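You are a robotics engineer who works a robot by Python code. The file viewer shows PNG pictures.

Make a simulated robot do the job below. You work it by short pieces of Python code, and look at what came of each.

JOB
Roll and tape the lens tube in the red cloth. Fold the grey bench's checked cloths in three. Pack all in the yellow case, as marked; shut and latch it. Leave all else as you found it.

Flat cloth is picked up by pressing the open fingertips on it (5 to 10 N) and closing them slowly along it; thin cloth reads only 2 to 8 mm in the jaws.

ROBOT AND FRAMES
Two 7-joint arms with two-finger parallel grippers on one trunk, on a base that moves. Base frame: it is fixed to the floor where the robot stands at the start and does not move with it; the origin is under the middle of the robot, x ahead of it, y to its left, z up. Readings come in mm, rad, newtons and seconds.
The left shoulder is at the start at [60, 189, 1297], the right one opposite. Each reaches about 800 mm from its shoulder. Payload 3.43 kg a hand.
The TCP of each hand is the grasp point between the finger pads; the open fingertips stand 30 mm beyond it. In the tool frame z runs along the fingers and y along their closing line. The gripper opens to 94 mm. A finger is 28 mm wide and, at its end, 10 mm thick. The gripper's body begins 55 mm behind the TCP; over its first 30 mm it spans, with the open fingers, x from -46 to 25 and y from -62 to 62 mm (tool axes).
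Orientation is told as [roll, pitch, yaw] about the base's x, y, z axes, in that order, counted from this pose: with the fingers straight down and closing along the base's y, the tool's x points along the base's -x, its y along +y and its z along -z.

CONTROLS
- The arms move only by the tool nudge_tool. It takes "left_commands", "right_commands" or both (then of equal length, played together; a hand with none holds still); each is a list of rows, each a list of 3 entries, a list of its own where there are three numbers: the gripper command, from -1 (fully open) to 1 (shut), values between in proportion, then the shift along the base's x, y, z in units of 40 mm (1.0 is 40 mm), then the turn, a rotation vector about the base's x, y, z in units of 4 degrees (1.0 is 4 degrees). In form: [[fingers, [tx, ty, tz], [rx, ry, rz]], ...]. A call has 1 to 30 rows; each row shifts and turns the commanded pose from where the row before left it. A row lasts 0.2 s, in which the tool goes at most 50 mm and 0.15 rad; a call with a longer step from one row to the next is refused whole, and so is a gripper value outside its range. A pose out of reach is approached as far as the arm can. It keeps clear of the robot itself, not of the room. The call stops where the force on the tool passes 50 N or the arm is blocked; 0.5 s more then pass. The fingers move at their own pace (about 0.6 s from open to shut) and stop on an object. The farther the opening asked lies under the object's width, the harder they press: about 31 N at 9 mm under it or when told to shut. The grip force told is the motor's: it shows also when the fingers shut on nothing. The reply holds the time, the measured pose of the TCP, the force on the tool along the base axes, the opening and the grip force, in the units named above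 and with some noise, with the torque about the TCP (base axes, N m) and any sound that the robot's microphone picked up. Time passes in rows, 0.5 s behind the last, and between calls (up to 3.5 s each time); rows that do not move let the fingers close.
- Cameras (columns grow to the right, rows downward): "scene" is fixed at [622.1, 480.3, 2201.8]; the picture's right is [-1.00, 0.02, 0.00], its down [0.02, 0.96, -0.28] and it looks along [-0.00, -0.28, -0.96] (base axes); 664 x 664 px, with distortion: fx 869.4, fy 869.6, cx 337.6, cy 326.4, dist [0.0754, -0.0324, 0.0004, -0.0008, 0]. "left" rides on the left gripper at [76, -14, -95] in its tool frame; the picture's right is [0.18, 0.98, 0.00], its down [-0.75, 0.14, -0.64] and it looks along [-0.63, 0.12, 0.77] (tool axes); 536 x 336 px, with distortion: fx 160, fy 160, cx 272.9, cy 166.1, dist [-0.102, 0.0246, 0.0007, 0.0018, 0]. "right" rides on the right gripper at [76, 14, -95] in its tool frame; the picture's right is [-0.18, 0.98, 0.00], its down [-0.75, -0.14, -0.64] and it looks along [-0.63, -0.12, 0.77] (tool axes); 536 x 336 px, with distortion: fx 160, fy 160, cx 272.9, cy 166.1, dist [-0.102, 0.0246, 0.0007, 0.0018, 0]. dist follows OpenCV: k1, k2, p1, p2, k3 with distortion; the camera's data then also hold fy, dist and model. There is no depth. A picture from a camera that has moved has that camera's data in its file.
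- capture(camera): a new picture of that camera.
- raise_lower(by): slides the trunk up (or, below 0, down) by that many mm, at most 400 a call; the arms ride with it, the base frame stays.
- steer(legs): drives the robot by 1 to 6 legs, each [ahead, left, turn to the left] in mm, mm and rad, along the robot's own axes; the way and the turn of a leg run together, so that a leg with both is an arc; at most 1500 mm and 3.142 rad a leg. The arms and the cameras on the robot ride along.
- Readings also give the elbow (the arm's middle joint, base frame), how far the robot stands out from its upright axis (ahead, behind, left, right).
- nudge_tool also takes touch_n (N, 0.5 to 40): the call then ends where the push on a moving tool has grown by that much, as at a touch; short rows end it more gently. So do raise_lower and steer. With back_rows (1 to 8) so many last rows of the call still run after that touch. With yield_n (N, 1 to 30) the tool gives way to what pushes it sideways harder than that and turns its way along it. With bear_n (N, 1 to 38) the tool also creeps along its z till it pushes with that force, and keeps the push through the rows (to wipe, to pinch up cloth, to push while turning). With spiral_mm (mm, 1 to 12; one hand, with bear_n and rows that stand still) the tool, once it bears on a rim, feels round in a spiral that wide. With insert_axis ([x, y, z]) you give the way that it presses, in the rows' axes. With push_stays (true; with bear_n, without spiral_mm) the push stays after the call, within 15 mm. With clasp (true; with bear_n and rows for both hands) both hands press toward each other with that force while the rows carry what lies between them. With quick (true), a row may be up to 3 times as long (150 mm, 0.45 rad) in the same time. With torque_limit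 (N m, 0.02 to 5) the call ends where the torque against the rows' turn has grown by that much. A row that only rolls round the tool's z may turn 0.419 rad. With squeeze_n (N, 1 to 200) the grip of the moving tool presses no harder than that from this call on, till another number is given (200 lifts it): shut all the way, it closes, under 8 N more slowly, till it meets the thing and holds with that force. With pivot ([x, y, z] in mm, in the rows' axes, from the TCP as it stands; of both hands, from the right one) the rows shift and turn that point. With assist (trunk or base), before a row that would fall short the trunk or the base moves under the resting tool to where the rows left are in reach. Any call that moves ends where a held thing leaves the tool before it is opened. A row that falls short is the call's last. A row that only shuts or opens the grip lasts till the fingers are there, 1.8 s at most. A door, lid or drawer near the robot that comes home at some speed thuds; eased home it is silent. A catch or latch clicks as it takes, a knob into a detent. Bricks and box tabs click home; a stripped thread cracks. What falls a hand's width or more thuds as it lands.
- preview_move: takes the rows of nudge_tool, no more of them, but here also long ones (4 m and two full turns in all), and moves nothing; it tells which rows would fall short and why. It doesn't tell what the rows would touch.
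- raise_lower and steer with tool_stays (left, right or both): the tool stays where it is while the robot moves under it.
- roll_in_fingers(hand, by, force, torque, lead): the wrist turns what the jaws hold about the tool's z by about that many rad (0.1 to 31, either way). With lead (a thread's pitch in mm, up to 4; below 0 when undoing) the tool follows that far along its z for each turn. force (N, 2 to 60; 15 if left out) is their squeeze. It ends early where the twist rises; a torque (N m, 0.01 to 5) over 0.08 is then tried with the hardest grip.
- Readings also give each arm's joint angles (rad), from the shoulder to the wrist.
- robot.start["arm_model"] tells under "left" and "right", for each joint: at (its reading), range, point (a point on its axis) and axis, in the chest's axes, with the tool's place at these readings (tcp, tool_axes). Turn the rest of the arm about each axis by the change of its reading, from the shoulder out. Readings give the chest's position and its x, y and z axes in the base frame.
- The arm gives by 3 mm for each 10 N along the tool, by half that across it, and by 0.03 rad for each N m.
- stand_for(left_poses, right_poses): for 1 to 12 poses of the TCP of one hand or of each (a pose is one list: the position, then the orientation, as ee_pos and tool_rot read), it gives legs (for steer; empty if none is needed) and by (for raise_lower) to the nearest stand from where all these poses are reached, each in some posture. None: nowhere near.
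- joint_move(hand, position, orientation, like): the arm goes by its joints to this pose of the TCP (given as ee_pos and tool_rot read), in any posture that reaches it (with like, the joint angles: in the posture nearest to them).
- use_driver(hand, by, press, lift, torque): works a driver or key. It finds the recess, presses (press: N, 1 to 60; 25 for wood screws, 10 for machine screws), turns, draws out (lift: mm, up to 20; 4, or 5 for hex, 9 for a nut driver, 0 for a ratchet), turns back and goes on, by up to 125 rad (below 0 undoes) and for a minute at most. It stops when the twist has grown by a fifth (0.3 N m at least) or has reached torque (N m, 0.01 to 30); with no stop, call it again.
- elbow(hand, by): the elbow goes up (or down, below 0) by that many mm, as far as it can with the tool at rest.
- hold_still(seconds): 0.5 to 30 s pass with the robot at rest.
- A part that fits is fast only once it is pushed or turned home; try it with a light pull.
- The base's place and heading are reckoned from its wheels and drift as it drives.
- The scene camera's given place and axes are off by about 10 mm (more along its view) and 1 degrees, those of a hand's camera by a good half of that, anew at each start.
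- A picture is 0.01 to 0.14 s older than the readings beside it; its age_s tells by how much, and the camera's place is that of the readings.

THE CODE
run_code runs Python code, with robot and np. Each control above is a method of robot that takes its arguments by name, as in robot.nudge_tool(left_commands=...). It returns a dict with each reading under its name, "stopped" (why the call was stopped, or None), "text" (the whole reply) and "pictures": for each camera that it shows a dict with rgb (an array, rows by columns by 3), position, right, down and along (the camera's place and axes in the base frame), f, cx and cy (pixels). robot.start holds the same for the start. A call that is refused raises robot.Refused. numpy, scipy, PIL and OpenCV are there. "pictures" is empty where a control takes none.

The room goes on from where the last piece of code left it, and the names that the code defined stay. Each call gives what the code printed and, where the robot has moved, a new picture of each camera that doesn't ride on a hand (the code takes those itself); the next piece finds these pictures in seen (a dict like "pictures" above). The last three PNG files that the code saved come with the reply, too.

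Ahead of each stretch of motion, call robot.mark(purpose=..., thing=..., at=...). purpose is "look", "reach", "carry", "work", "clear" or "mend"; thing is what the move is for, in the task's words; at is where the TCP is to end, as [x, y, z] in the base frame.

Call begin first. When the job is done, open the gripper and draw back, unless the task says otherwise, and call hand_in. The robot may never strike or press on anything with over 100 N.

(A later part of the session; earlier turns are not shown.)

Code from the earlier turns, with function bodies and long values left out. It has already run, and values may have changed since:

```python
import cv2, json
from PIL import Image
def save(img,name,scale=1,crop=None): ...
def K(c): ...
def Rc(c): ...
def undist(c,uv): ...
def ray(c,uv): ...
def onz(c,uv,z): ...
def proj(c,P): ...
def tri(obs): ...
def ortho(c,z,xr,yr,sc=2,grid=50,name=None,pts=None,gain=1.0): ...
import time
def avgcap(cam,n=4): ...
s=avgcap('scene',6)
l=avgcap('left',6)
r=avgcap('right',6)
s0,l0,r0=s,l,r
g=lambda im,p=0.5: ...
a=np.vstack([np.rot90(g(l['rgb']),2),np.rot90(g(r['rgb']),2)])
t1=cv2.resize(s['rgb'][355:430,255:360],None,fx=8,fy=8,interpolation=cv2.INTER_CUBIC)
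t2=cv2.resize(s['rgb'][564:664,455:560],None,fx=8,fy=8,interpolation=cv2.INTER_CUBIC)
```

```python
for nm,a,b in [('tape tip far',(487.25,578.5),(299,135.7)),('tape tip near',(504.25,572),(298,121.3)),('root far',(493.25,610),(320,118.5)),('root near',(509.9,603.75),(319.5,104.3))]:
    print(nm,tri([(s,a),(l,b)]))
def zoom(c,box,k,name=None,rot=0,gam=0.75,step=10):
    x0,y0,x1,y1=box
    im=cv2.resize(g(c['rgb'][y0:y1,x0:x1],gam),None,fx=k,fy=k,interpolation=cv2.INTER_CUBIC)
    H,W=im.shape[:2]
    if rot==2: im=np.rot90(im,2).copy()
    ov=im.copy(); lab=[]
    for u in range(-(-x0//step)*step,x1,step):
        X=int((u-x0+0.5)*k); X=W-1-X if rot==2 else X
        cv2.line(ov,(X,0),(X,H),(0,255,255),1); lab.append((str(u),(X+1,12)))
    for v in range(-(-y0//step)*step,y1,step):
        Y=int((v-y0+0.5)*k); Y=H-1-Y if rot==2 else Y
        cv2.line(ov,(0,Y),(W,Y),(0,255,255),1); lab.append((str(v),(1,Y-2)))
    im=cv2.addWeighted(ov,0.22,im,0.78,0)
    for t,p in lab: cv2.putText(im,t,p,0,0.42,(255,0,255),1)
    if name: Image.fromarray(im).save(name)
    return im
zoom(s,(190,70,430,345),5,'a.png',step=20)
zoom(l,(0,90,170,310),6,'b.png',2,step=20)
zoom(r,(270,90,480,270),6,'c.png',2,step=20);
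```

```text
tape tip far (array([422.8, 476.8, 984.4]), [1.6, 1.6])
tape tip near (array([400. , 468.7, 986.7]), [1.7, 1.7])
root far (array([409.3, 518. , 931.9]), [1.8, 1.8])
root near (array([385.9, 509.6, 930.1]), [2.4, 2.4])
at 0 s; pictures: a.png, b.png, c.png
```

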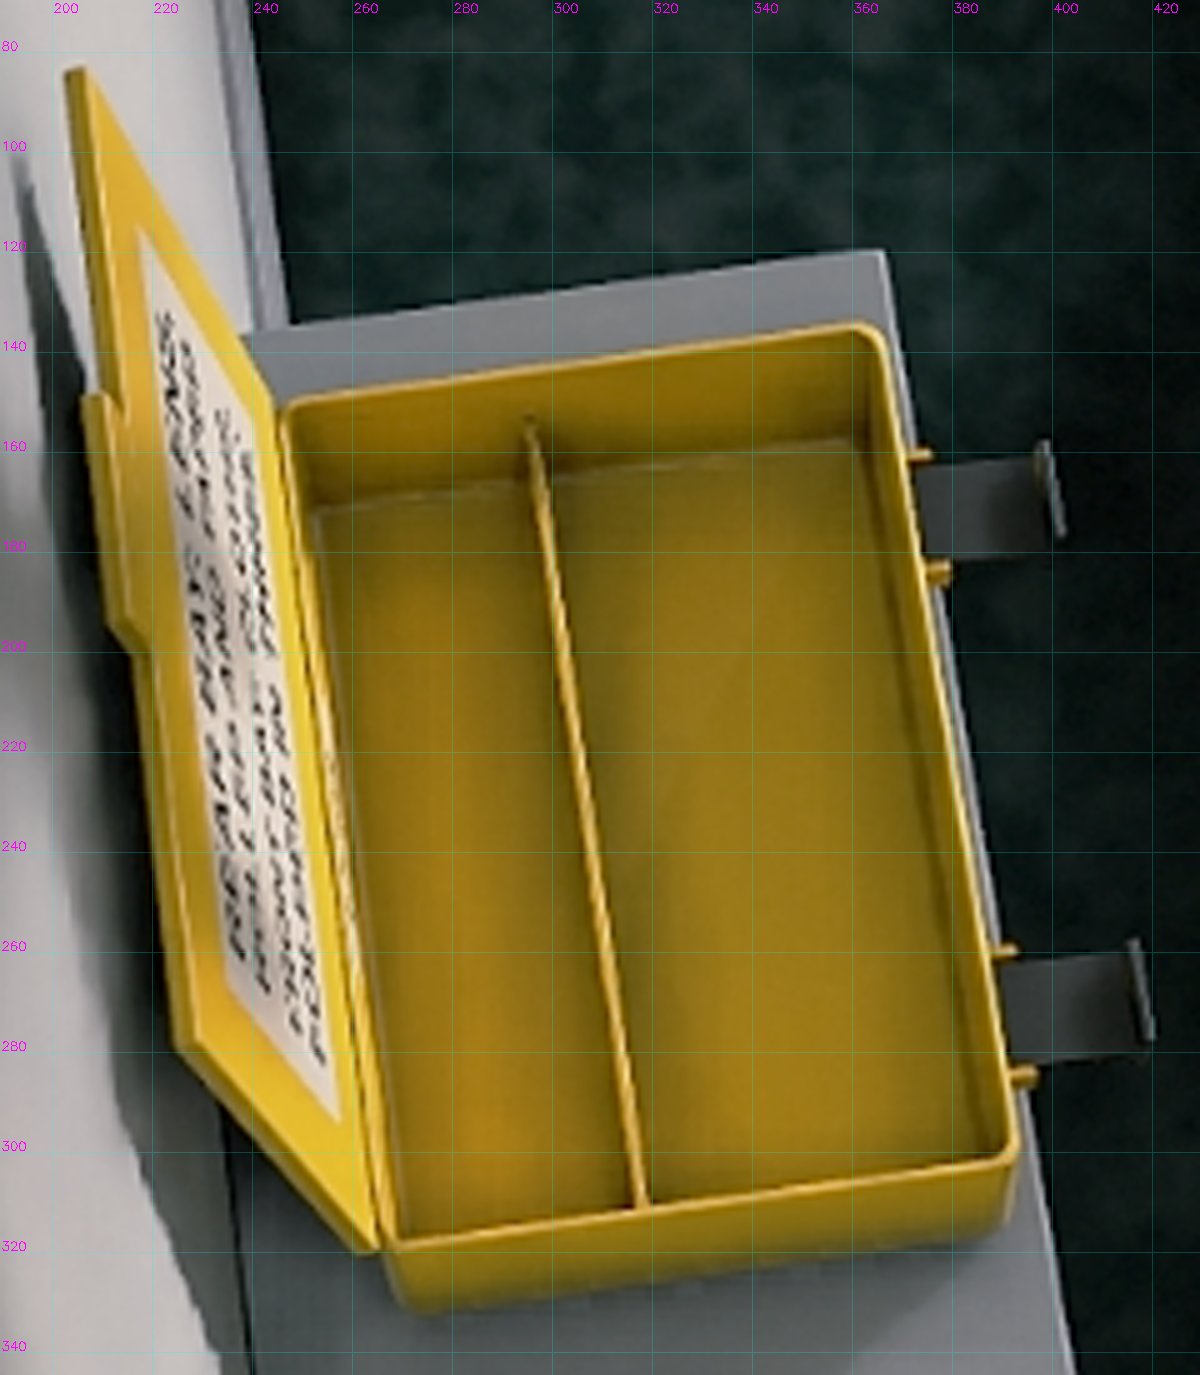

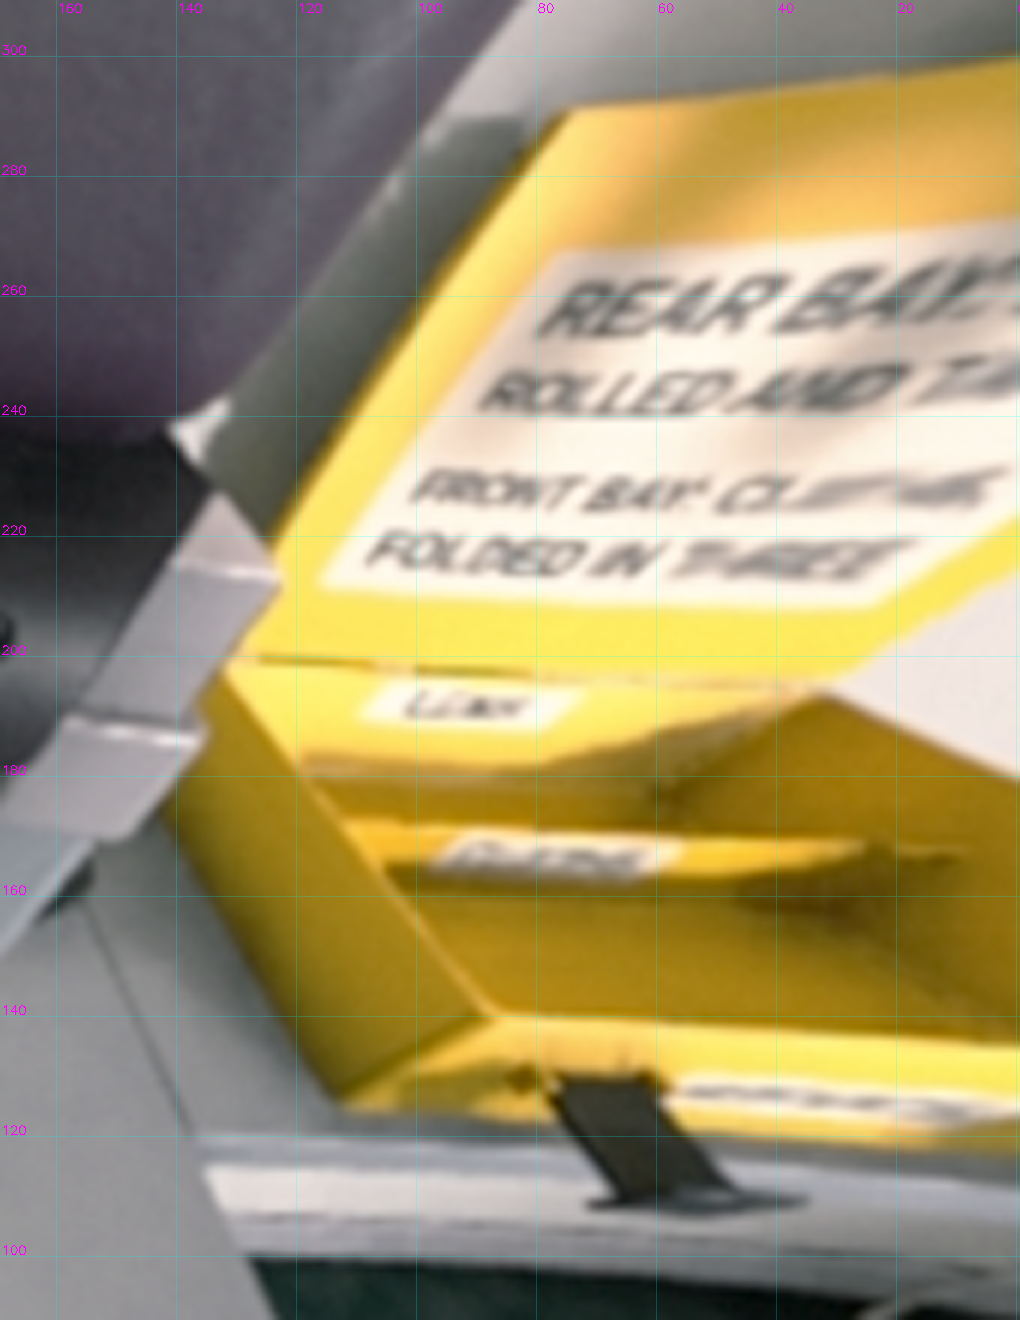

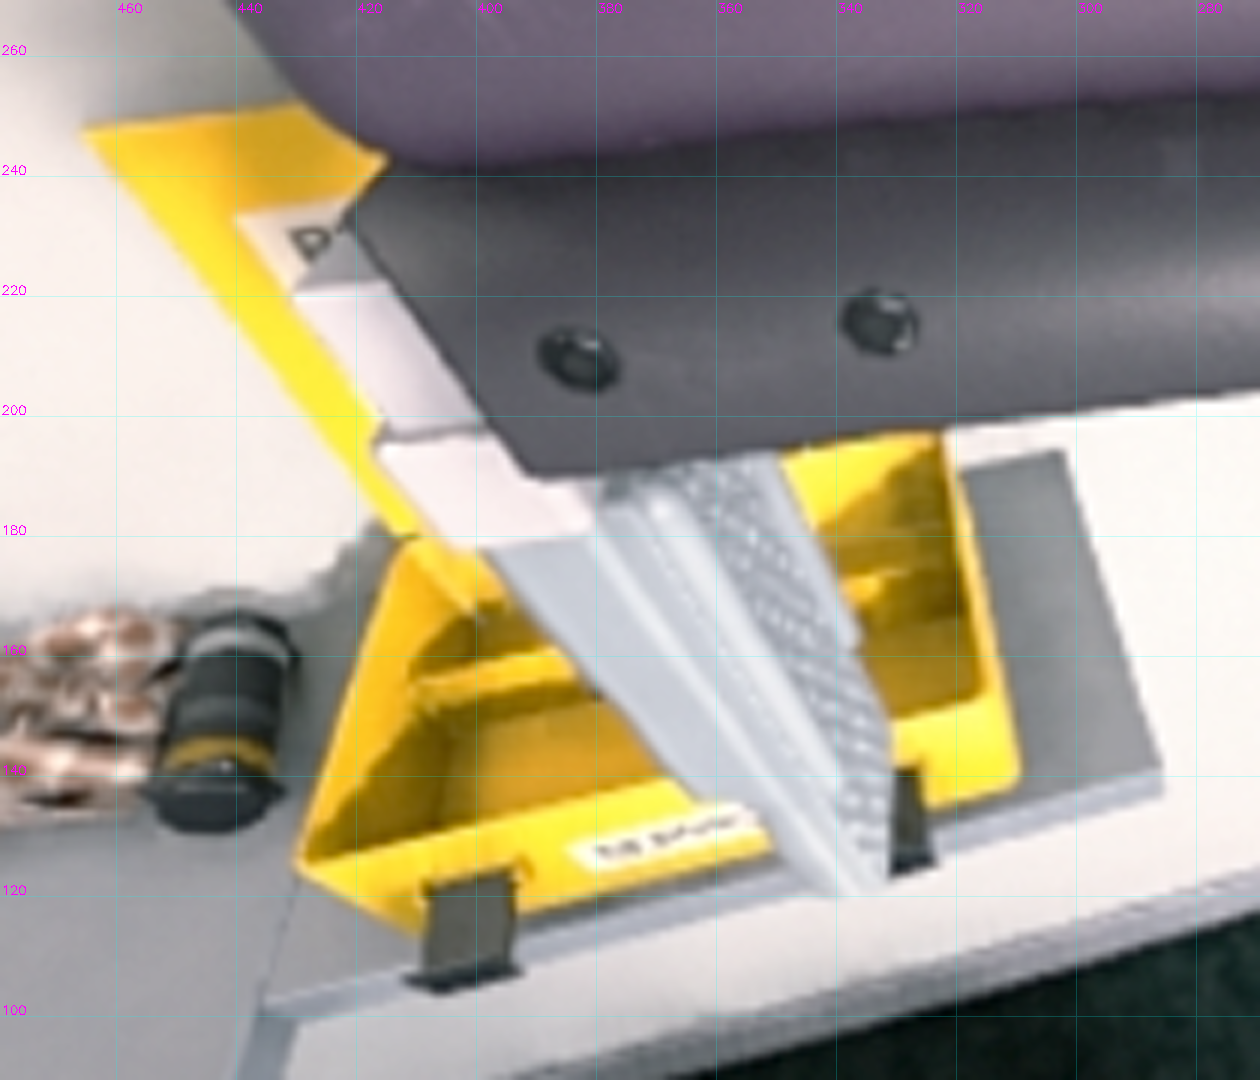

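```python
from scipy.spatial.transform import Rotation as Rot, Slerp
from scipy.optimize import least_squares
TH=np.radians(6.9); O=np.array([324.,115.,0.])
RB=Rot.from_euler('z',TH).as_matrix()
def B(p): return O+np.array(p,float)@RB.T       # bench -> base
def U(p): return (np.array(p,float)-O)@RB       # base -> bench
R0=np.diag([-1.,1,-1])
def rpy2R(a): return Rot.from_euler('xyz',a).as_matrix()@R0
def R2rpy(R): return Rot.from_matrix(R@R0).as_euler('xyz')
def rx(d): return Rot.from_euler('x',d,degrees=True).as_matrix()
def ry(d): return Rot.from_euler('y',d,degrees=True).as_matrix()
def rz(d): return Rot.from_euler('z',d,degrees=True).as_matrix()
def ori(yaw=0,fwd=0,left=0):
    "bench-frame tool orientation; fingers lean to point forward(+u) by fwd, to the left(+v) by left"
    return rx(left)@ry(-fwd)@rz(yaw)@R0
AM=robot.start['arm_model']
def fk(h,q,full=False):
    m=AM[h]; T=np.eye(3); t=np.zeros(3); pts=[]
    for i in range(7):
        a=np.array(m['axis'][i]); a=a/np.linalg.norm(a); p=np.array(m['point'][i])
        pts.append(T@p+t)
        Ri=Rot.from_rotvec(a*(q[i]-m['at'][i])).as_matrix()
        t=t+T@(p-Ri@p); T=T@Ri
    P=T@np.array(m['tcp'])+t; R=T@np.array(m['tool_axes']).T
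    return (P,R,np.array(pts)) if full else (P,R)
def ik(h,P,R,q0=None,tries=4):
    m=AM[h]; rg=np.array(m['range']); best=None; rs=np.random.RandomState(0)
    for k in range(tries):
        qi=np.array(m['at'] if q0 is None else q0)
        if k: qi=qi+rs.randn(7)*0.4
        qi=np.clip(qi,rg[:,0]+.06,rg[:,1]-.06)
        def f(q):
            p,r=fk(h,q); return np.r_[p-P,300*Rot.from_matrix(r@R.T).as_rotvec(),0.5*(q-qi)]
        o=least_squares(f,qi,bounds=(rg[:,0]+.05,rg[:,1]-.05),max_nfev=40)
        e=np.linalg.norm(o.fun[:6])
        if best is None or e<best[0]: best=(e,o.x)
        if e<1: break
    return best
for nm,ob in [('case rim near left',[(s,(393,301)),(l,(87,139.5)),(r,(429.5,125))]),('rim far left',[(s,(267,319)),(l,(132,198)),(r,(411,179))]),('lid top left',[(s,(229,278)),(l,(74,291.5)),(r,(466,248))]),('shelf corner',[(s,(366.5,119.5)),(r,(285.5,141))]),('shelf/bench',[(s,(405.5,354)),(l,(136.5,120.5)),(r,(435.5,103))]),('latch L tip',[(s,(418,268)),(l,(54,109)),(r,(403,106))])]:
    P,e=tri(ob); print(nm,P,U(P).round(0),e)
poses={'right':[('tube',(348,40,905),ori(9)),('tube tilt',(348,40,905),ori(9,15)),('near edge',(30,180,900),ori(90)),('near edge v330',(30,300,900),ori(0)),('far edge',(260,180,900),ori(90)),('rear bay',(350,-200,920),ori(90,20)),('front bay',(255,-310,910),ori(90)),('brown',(380,120,900),ori(0,15)),('hang',(120,100,1200),ori(90)),('lid',(420,-200,1150),ori(0,40)),('latch',(150,-120,930),ori(0,45))],
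'left':[('near edge',(30,330,900),ori(-90)),('far edge',(260,330,900),ori(-90)),('front bay',(255,-95,910),ori(-90)),('blue',(400,540,900),ori(0,20)),('tape',(120,350,975),ori(0,0,38)),('hang',(120,330,1200),ori(-90))]}
for st in [(-170,130,1297),(-170,130,1200),(-130,130,1250),(-200,130,1200)]:
    print(st)
    for h in poses:
        print('  ',h,[(n,int(ik(h,np.array(p)-np.array(st),R,tries=2)[0])) for n,p,R in poses[h]])
```

```text
case rim near left [536.5  65.6 939.1] [205. -75. 939.] [8.8, 9.0, 15.6]
rim far left [728.   86.1 938.4] [398. -77. 938.] [11.9, 10.9, 17.2]
lid top left [ 761.6   93.5 1141.4] [ 432.  -74. 1141.] [10.3, 6.9, 13.9]
shelf corner [ 567.2 -287.6  872. ] [ 193. -429.  872.] [13.4, 13.4]
shelf/bench [516.  130.  867.2] [192.  -8. 867.] [10.4, 8.5, 16.2]
latch L tip [492.8   4.5 909.6] [ 154. -130.  910.] [7.1, 6.9, 13.2]
(-170, 130, 1297)
   right [('tube', 0), ('tube tilt', 0), ('near edge', 0), ('near edge v330', 0), ('far edge', 0), ('rear bay', 0), ('front bay', 0), ('brown', 0), ('hang', 0), ('lid', 0), ('latch', 0)]
   left [('near edge', 0), ('far edge', 0), ('front bay', 0), ('blue', 0), ('tape', 0), ('hang', 0)]
(-170, 130, 1200)
   right [('tube', 0), ('tube tilt', 0), ('near edge', 0), ('near edge v330', 0), ('far edge', 0), ('rear bay', 0), ('front bay', 0), ('brown', 0), ('hang', 18), ('lid', 0), ('latch', 0)]
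   left [('near edge', 0), ('far edge', 0), ('front bay', 0), ('blue', 0), ('tape', 0), ('hang', 17)]
(-130, 130, 1250)
   right [('tube', 0), ('tube tilt', 0), ('near edge', 0), ('near edge v330', 0), ('far edge', 0), ('rear bay', 0), ('front bay', 0), ('brown', 0), ('hang', 0), ('lid', 0), ('latch', 0)]
   left [('near edge', 0), ('far edge', 0), ('front bay', 0), ('blue', 0), ('tape', 0), ('hang', 0)]
(-200, 130, 1200)
   right [('tube', 0), ('tube tilt', 0), ('near edge', 0), ('near edge v330', 0), ('far edge', 0), ('rear bay', 0), ('front bay', 0), ('brown', 0), ('hang', 20), ('lid', 0), ('latch', 0)]
   left [('near edge', 0), ('far edge', 0), ('front bay', 13), ('blue', 0), ('tape', 0), ('hang', 17)]
at 0 s; pictures: none, as the robot has not moved
```

```python
last=robot.start
tgt=B((-160,140,0)); x0,y0,h0=last['robot x, y, heading']; th=TH-h0
d=Rot.from_euler('z',-h0).as_matrix()[:2,:2]@(tgt[:2]-[x0,y0])
V=np.array([[np.sin(th)/th,-(1-np.cos(th))/th],[(1-np.cos(th))/th,np.sin(th)/th]])
al=np.linalg.solve(V,d)
robot.mark(purpose='reach',thing='lens tube',at=B((244,-162,1188)).tolist())
t0=time.time()
last=robot.steer(legs=[[float(al[0]),float(al[1]),float(th)]])
print(last['text'],time.time()-t0)
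s1=avgcap('scene',4); l1=avgcap('left',4); r1=avgcap('right',4)
save(np.rot90(g(l1['rgb'],.8),2).copy(),'l.png',2.5); save(np.rot90(g(r1['rgb'],.8),2).copy(),'r.png',2.5)
```

```text
clock: 2.4
left_ee_pos: [495.7, 703.6, 1099.2]
left_tool_rot: [-0.007, 0.009, 0.107]
left_wrist_force: [0.2, 0.1, 0.5]
left_moment: [-0.01, 0.03, 0.01]
left_opening: 94.0
left_grip_force: 0.0
left_joint angles: [0.634, 0.565, 0.295, 1.676, 0.002, 0.616, -0.639]
left_elbow: [359.8, 579.1, 1509.1]
right_ee_pos: [586.5, -25.6, 1188.9]
right_tool_rot: [0.002, -0.002, 0.104]
right_wrist_force: [0.1, 0.2, 0.1]
right_moment: [-0.02, 0.01, -0.01]
right_opening: 94.0
right_grip_force: 0.0
right_joint angles: [0.328, 0.342, 0.11, 1.965, 0.005, 0.721, -0.328]
right_elbow: [382.9, 16.0, 1574.0]
trunk travel left (down, up): [-869.0, 121.0]
robot x, y, heading: [152.7, 228.6, 0.114]
stands out: [450.0, 260.0, 500.0, 360.0]
chest position: [155.7, 233.3, 1296.7]
chest axes: [[0.994, 0.1089, -0.0024], [-0.1089, 0.994, -0.0015], [0.0022, 0.0017, 1.0]] 2.0968496799468994
at 2 s; pictures: scene, l.png, r.png
```

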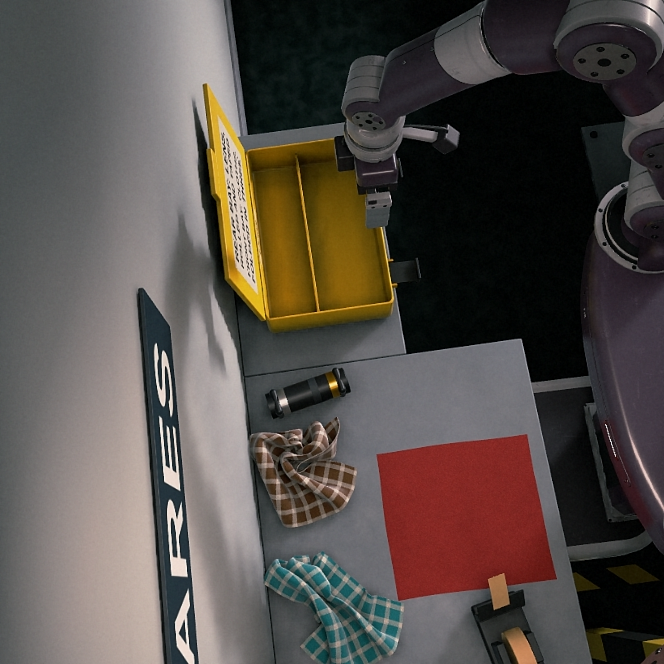

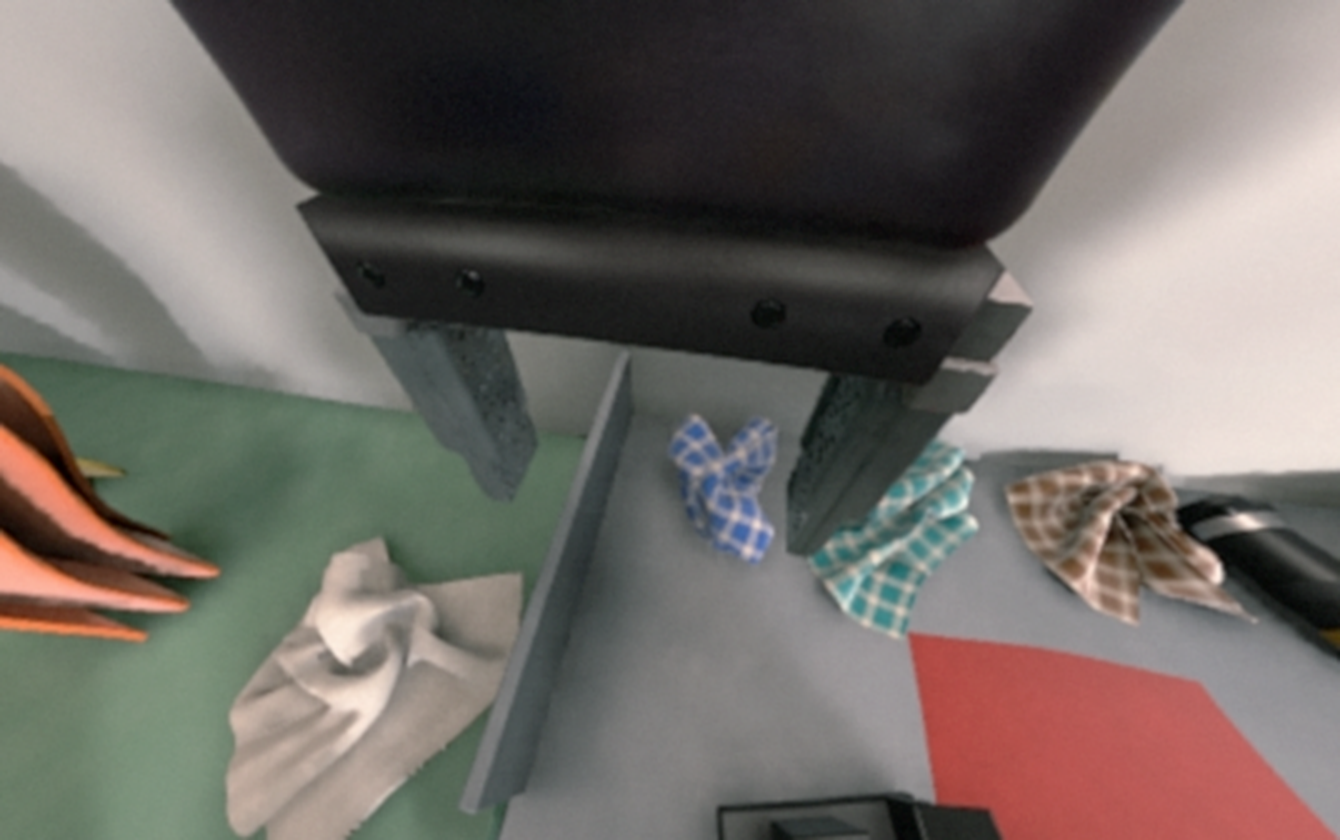

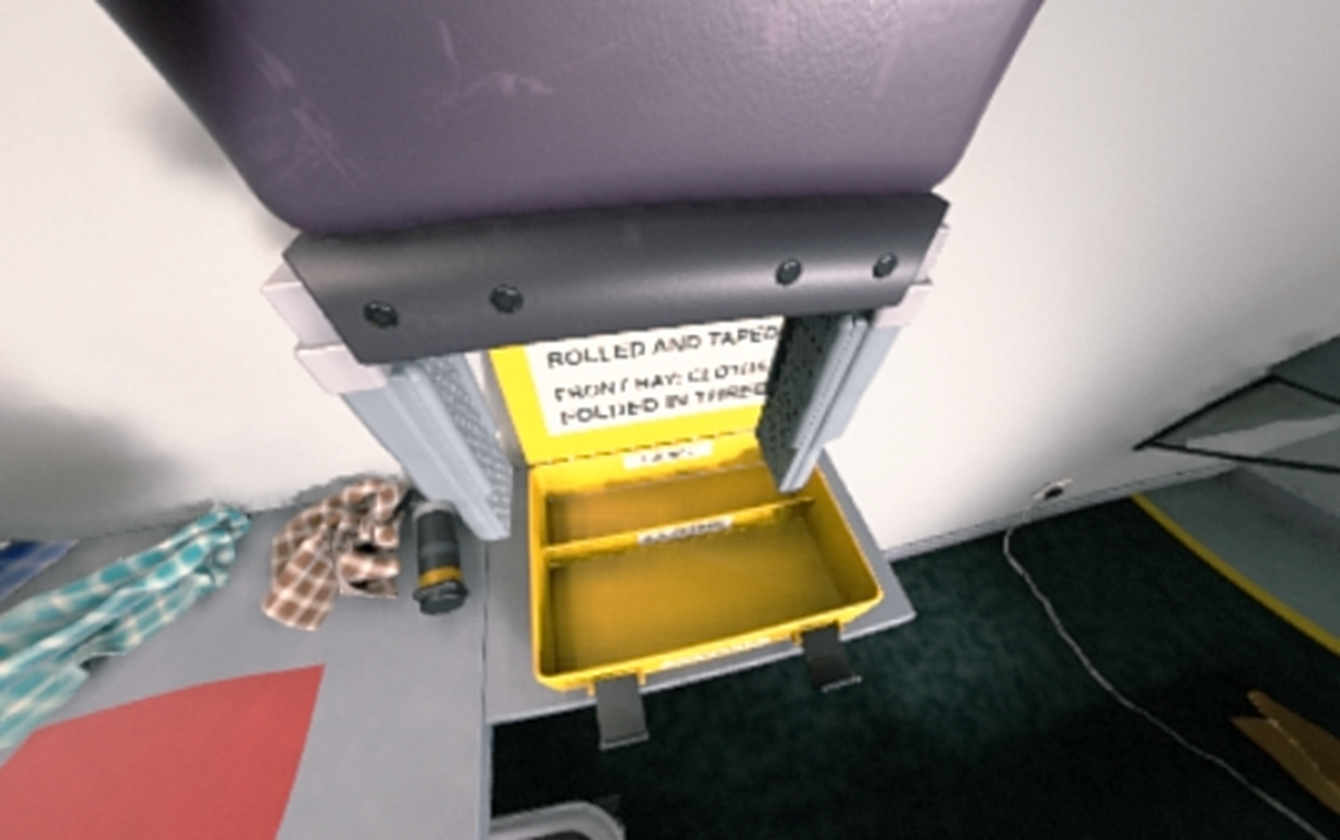

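```python
zoom(r1,(160,50,360,210),7,'a.png',2,step=10)
zoom(r1,(330,0,536,160),7,'b.png',2,step=10)
zoom(l1,(0,0,300,180),5,'c.png',2,step=10);
```

```text
at 2 s; pictures: a.png, b.png, c.png
```

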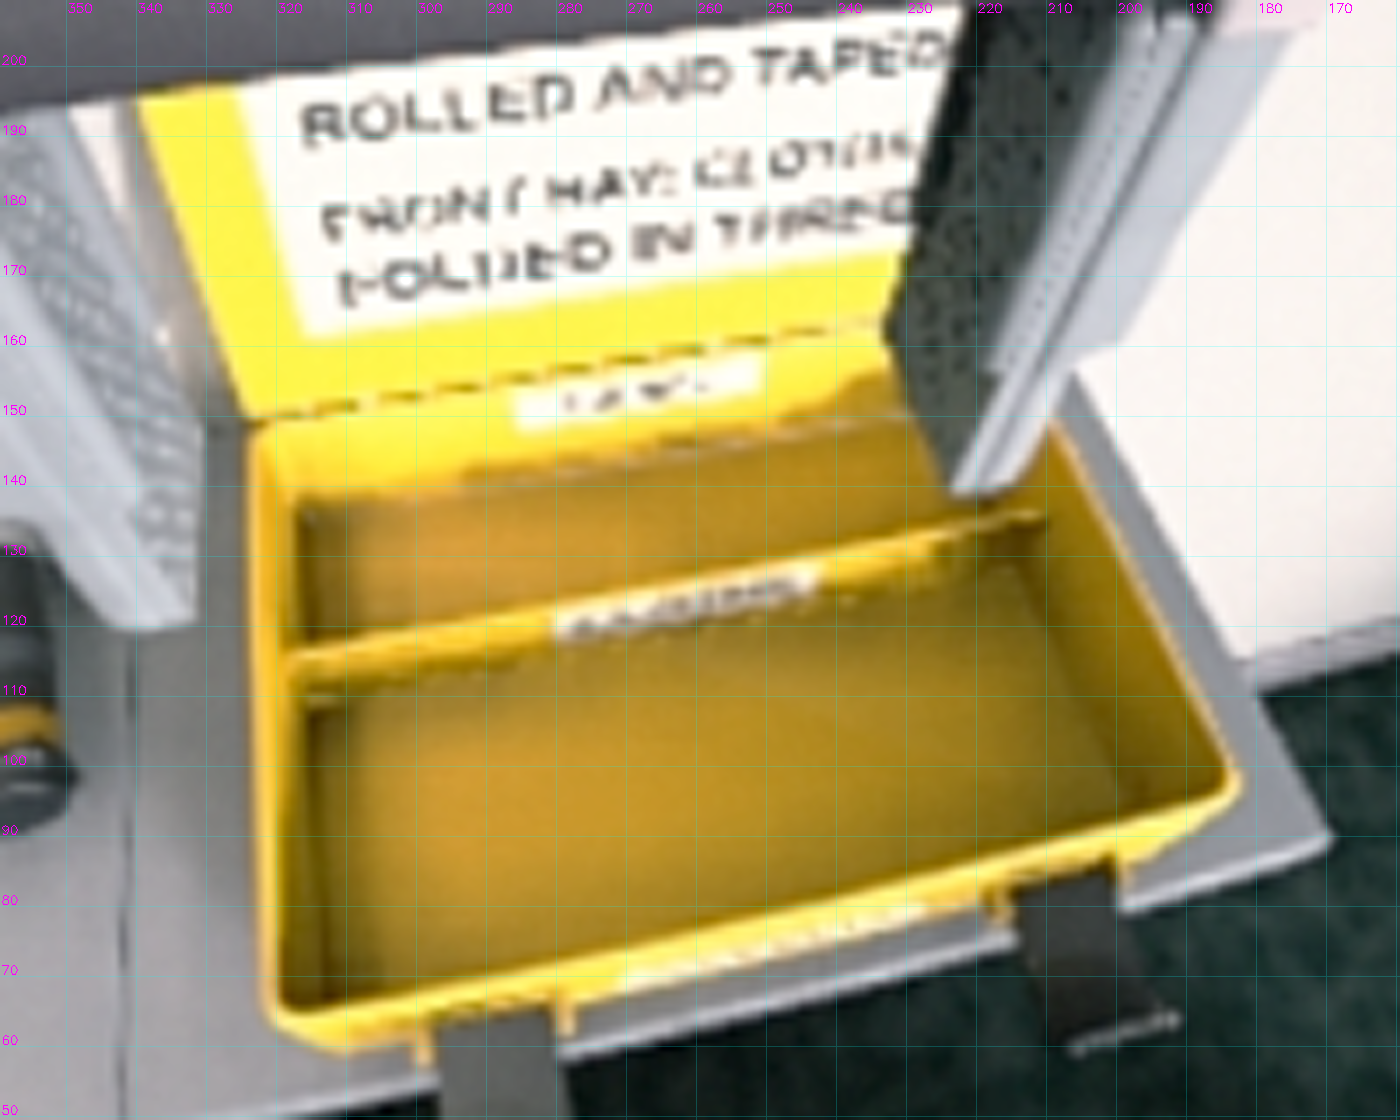

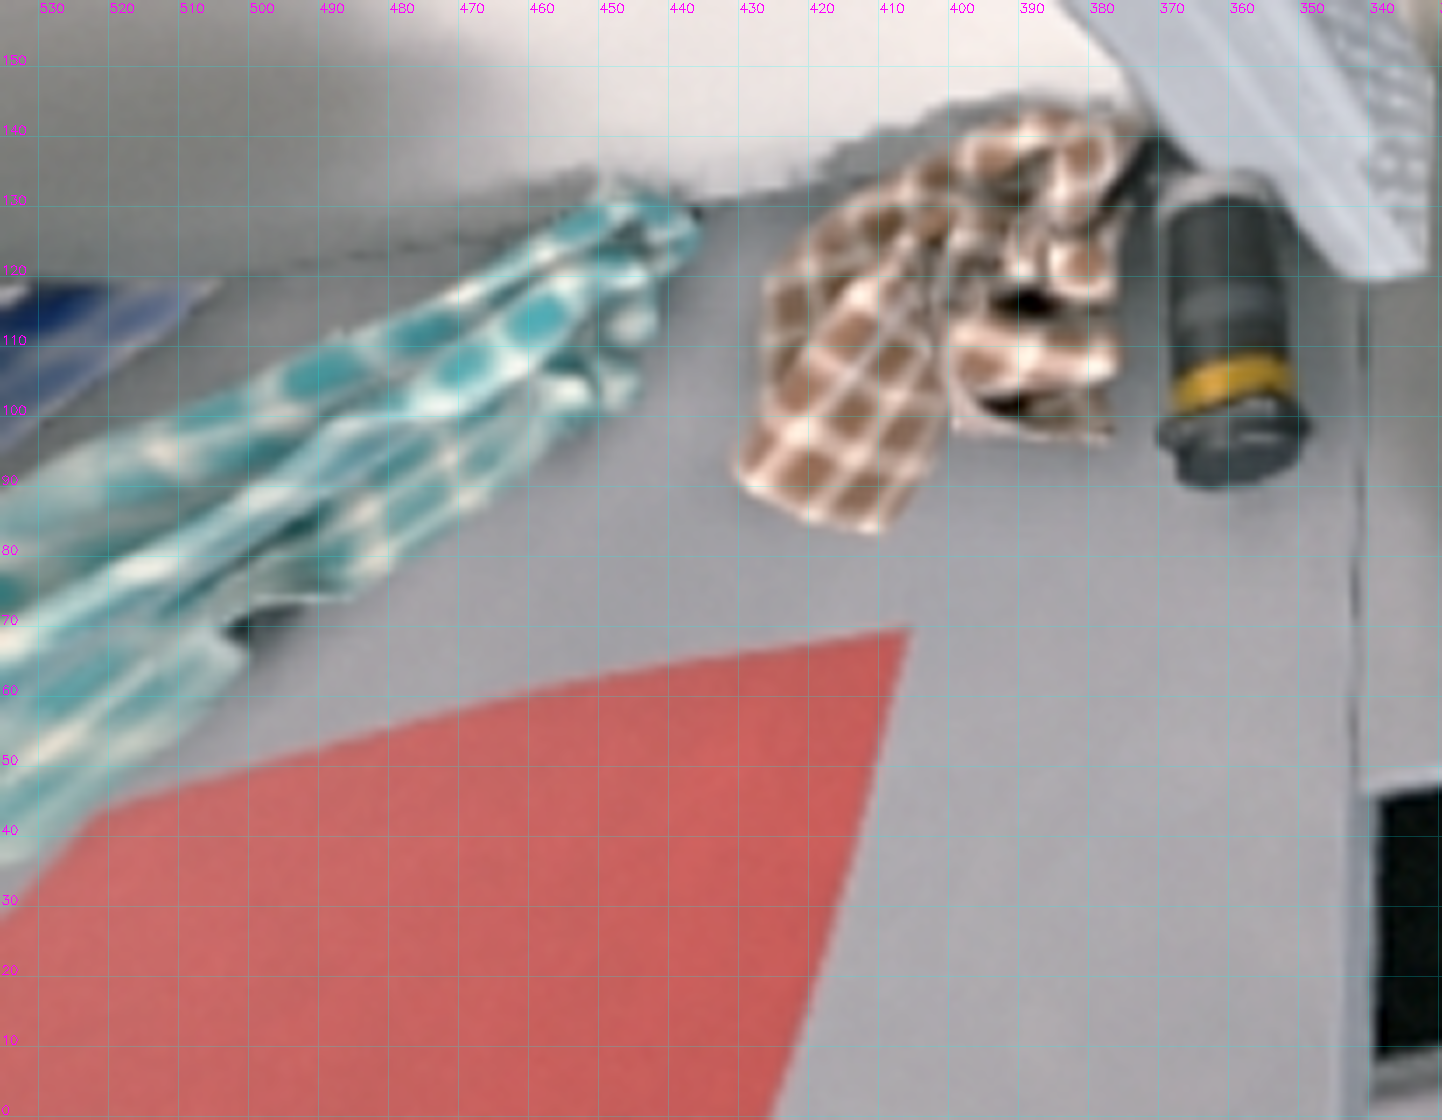

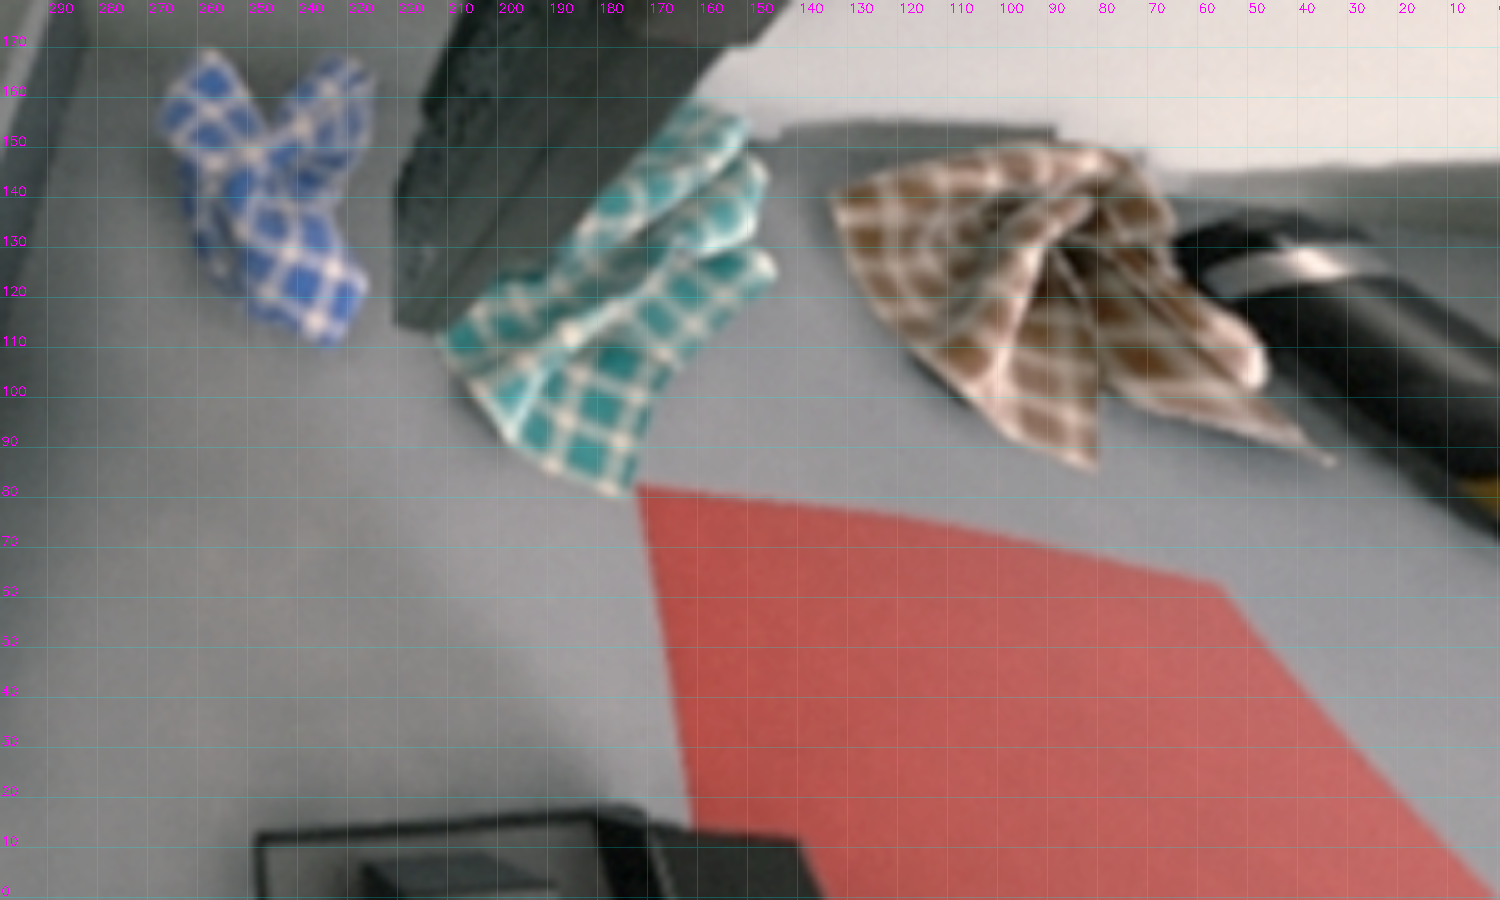

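```python
zoom(s1,(360,325,590,625),5,'a.png',0,step=10)
zoom(l0,(60,0,340,170),5,'b.png',2,step=10)
zoom(s1,(235,345,425,664),5,'c.png',0,step=10);
```

```text
at 2 s; pictures: a.png, b.png, c.png
```

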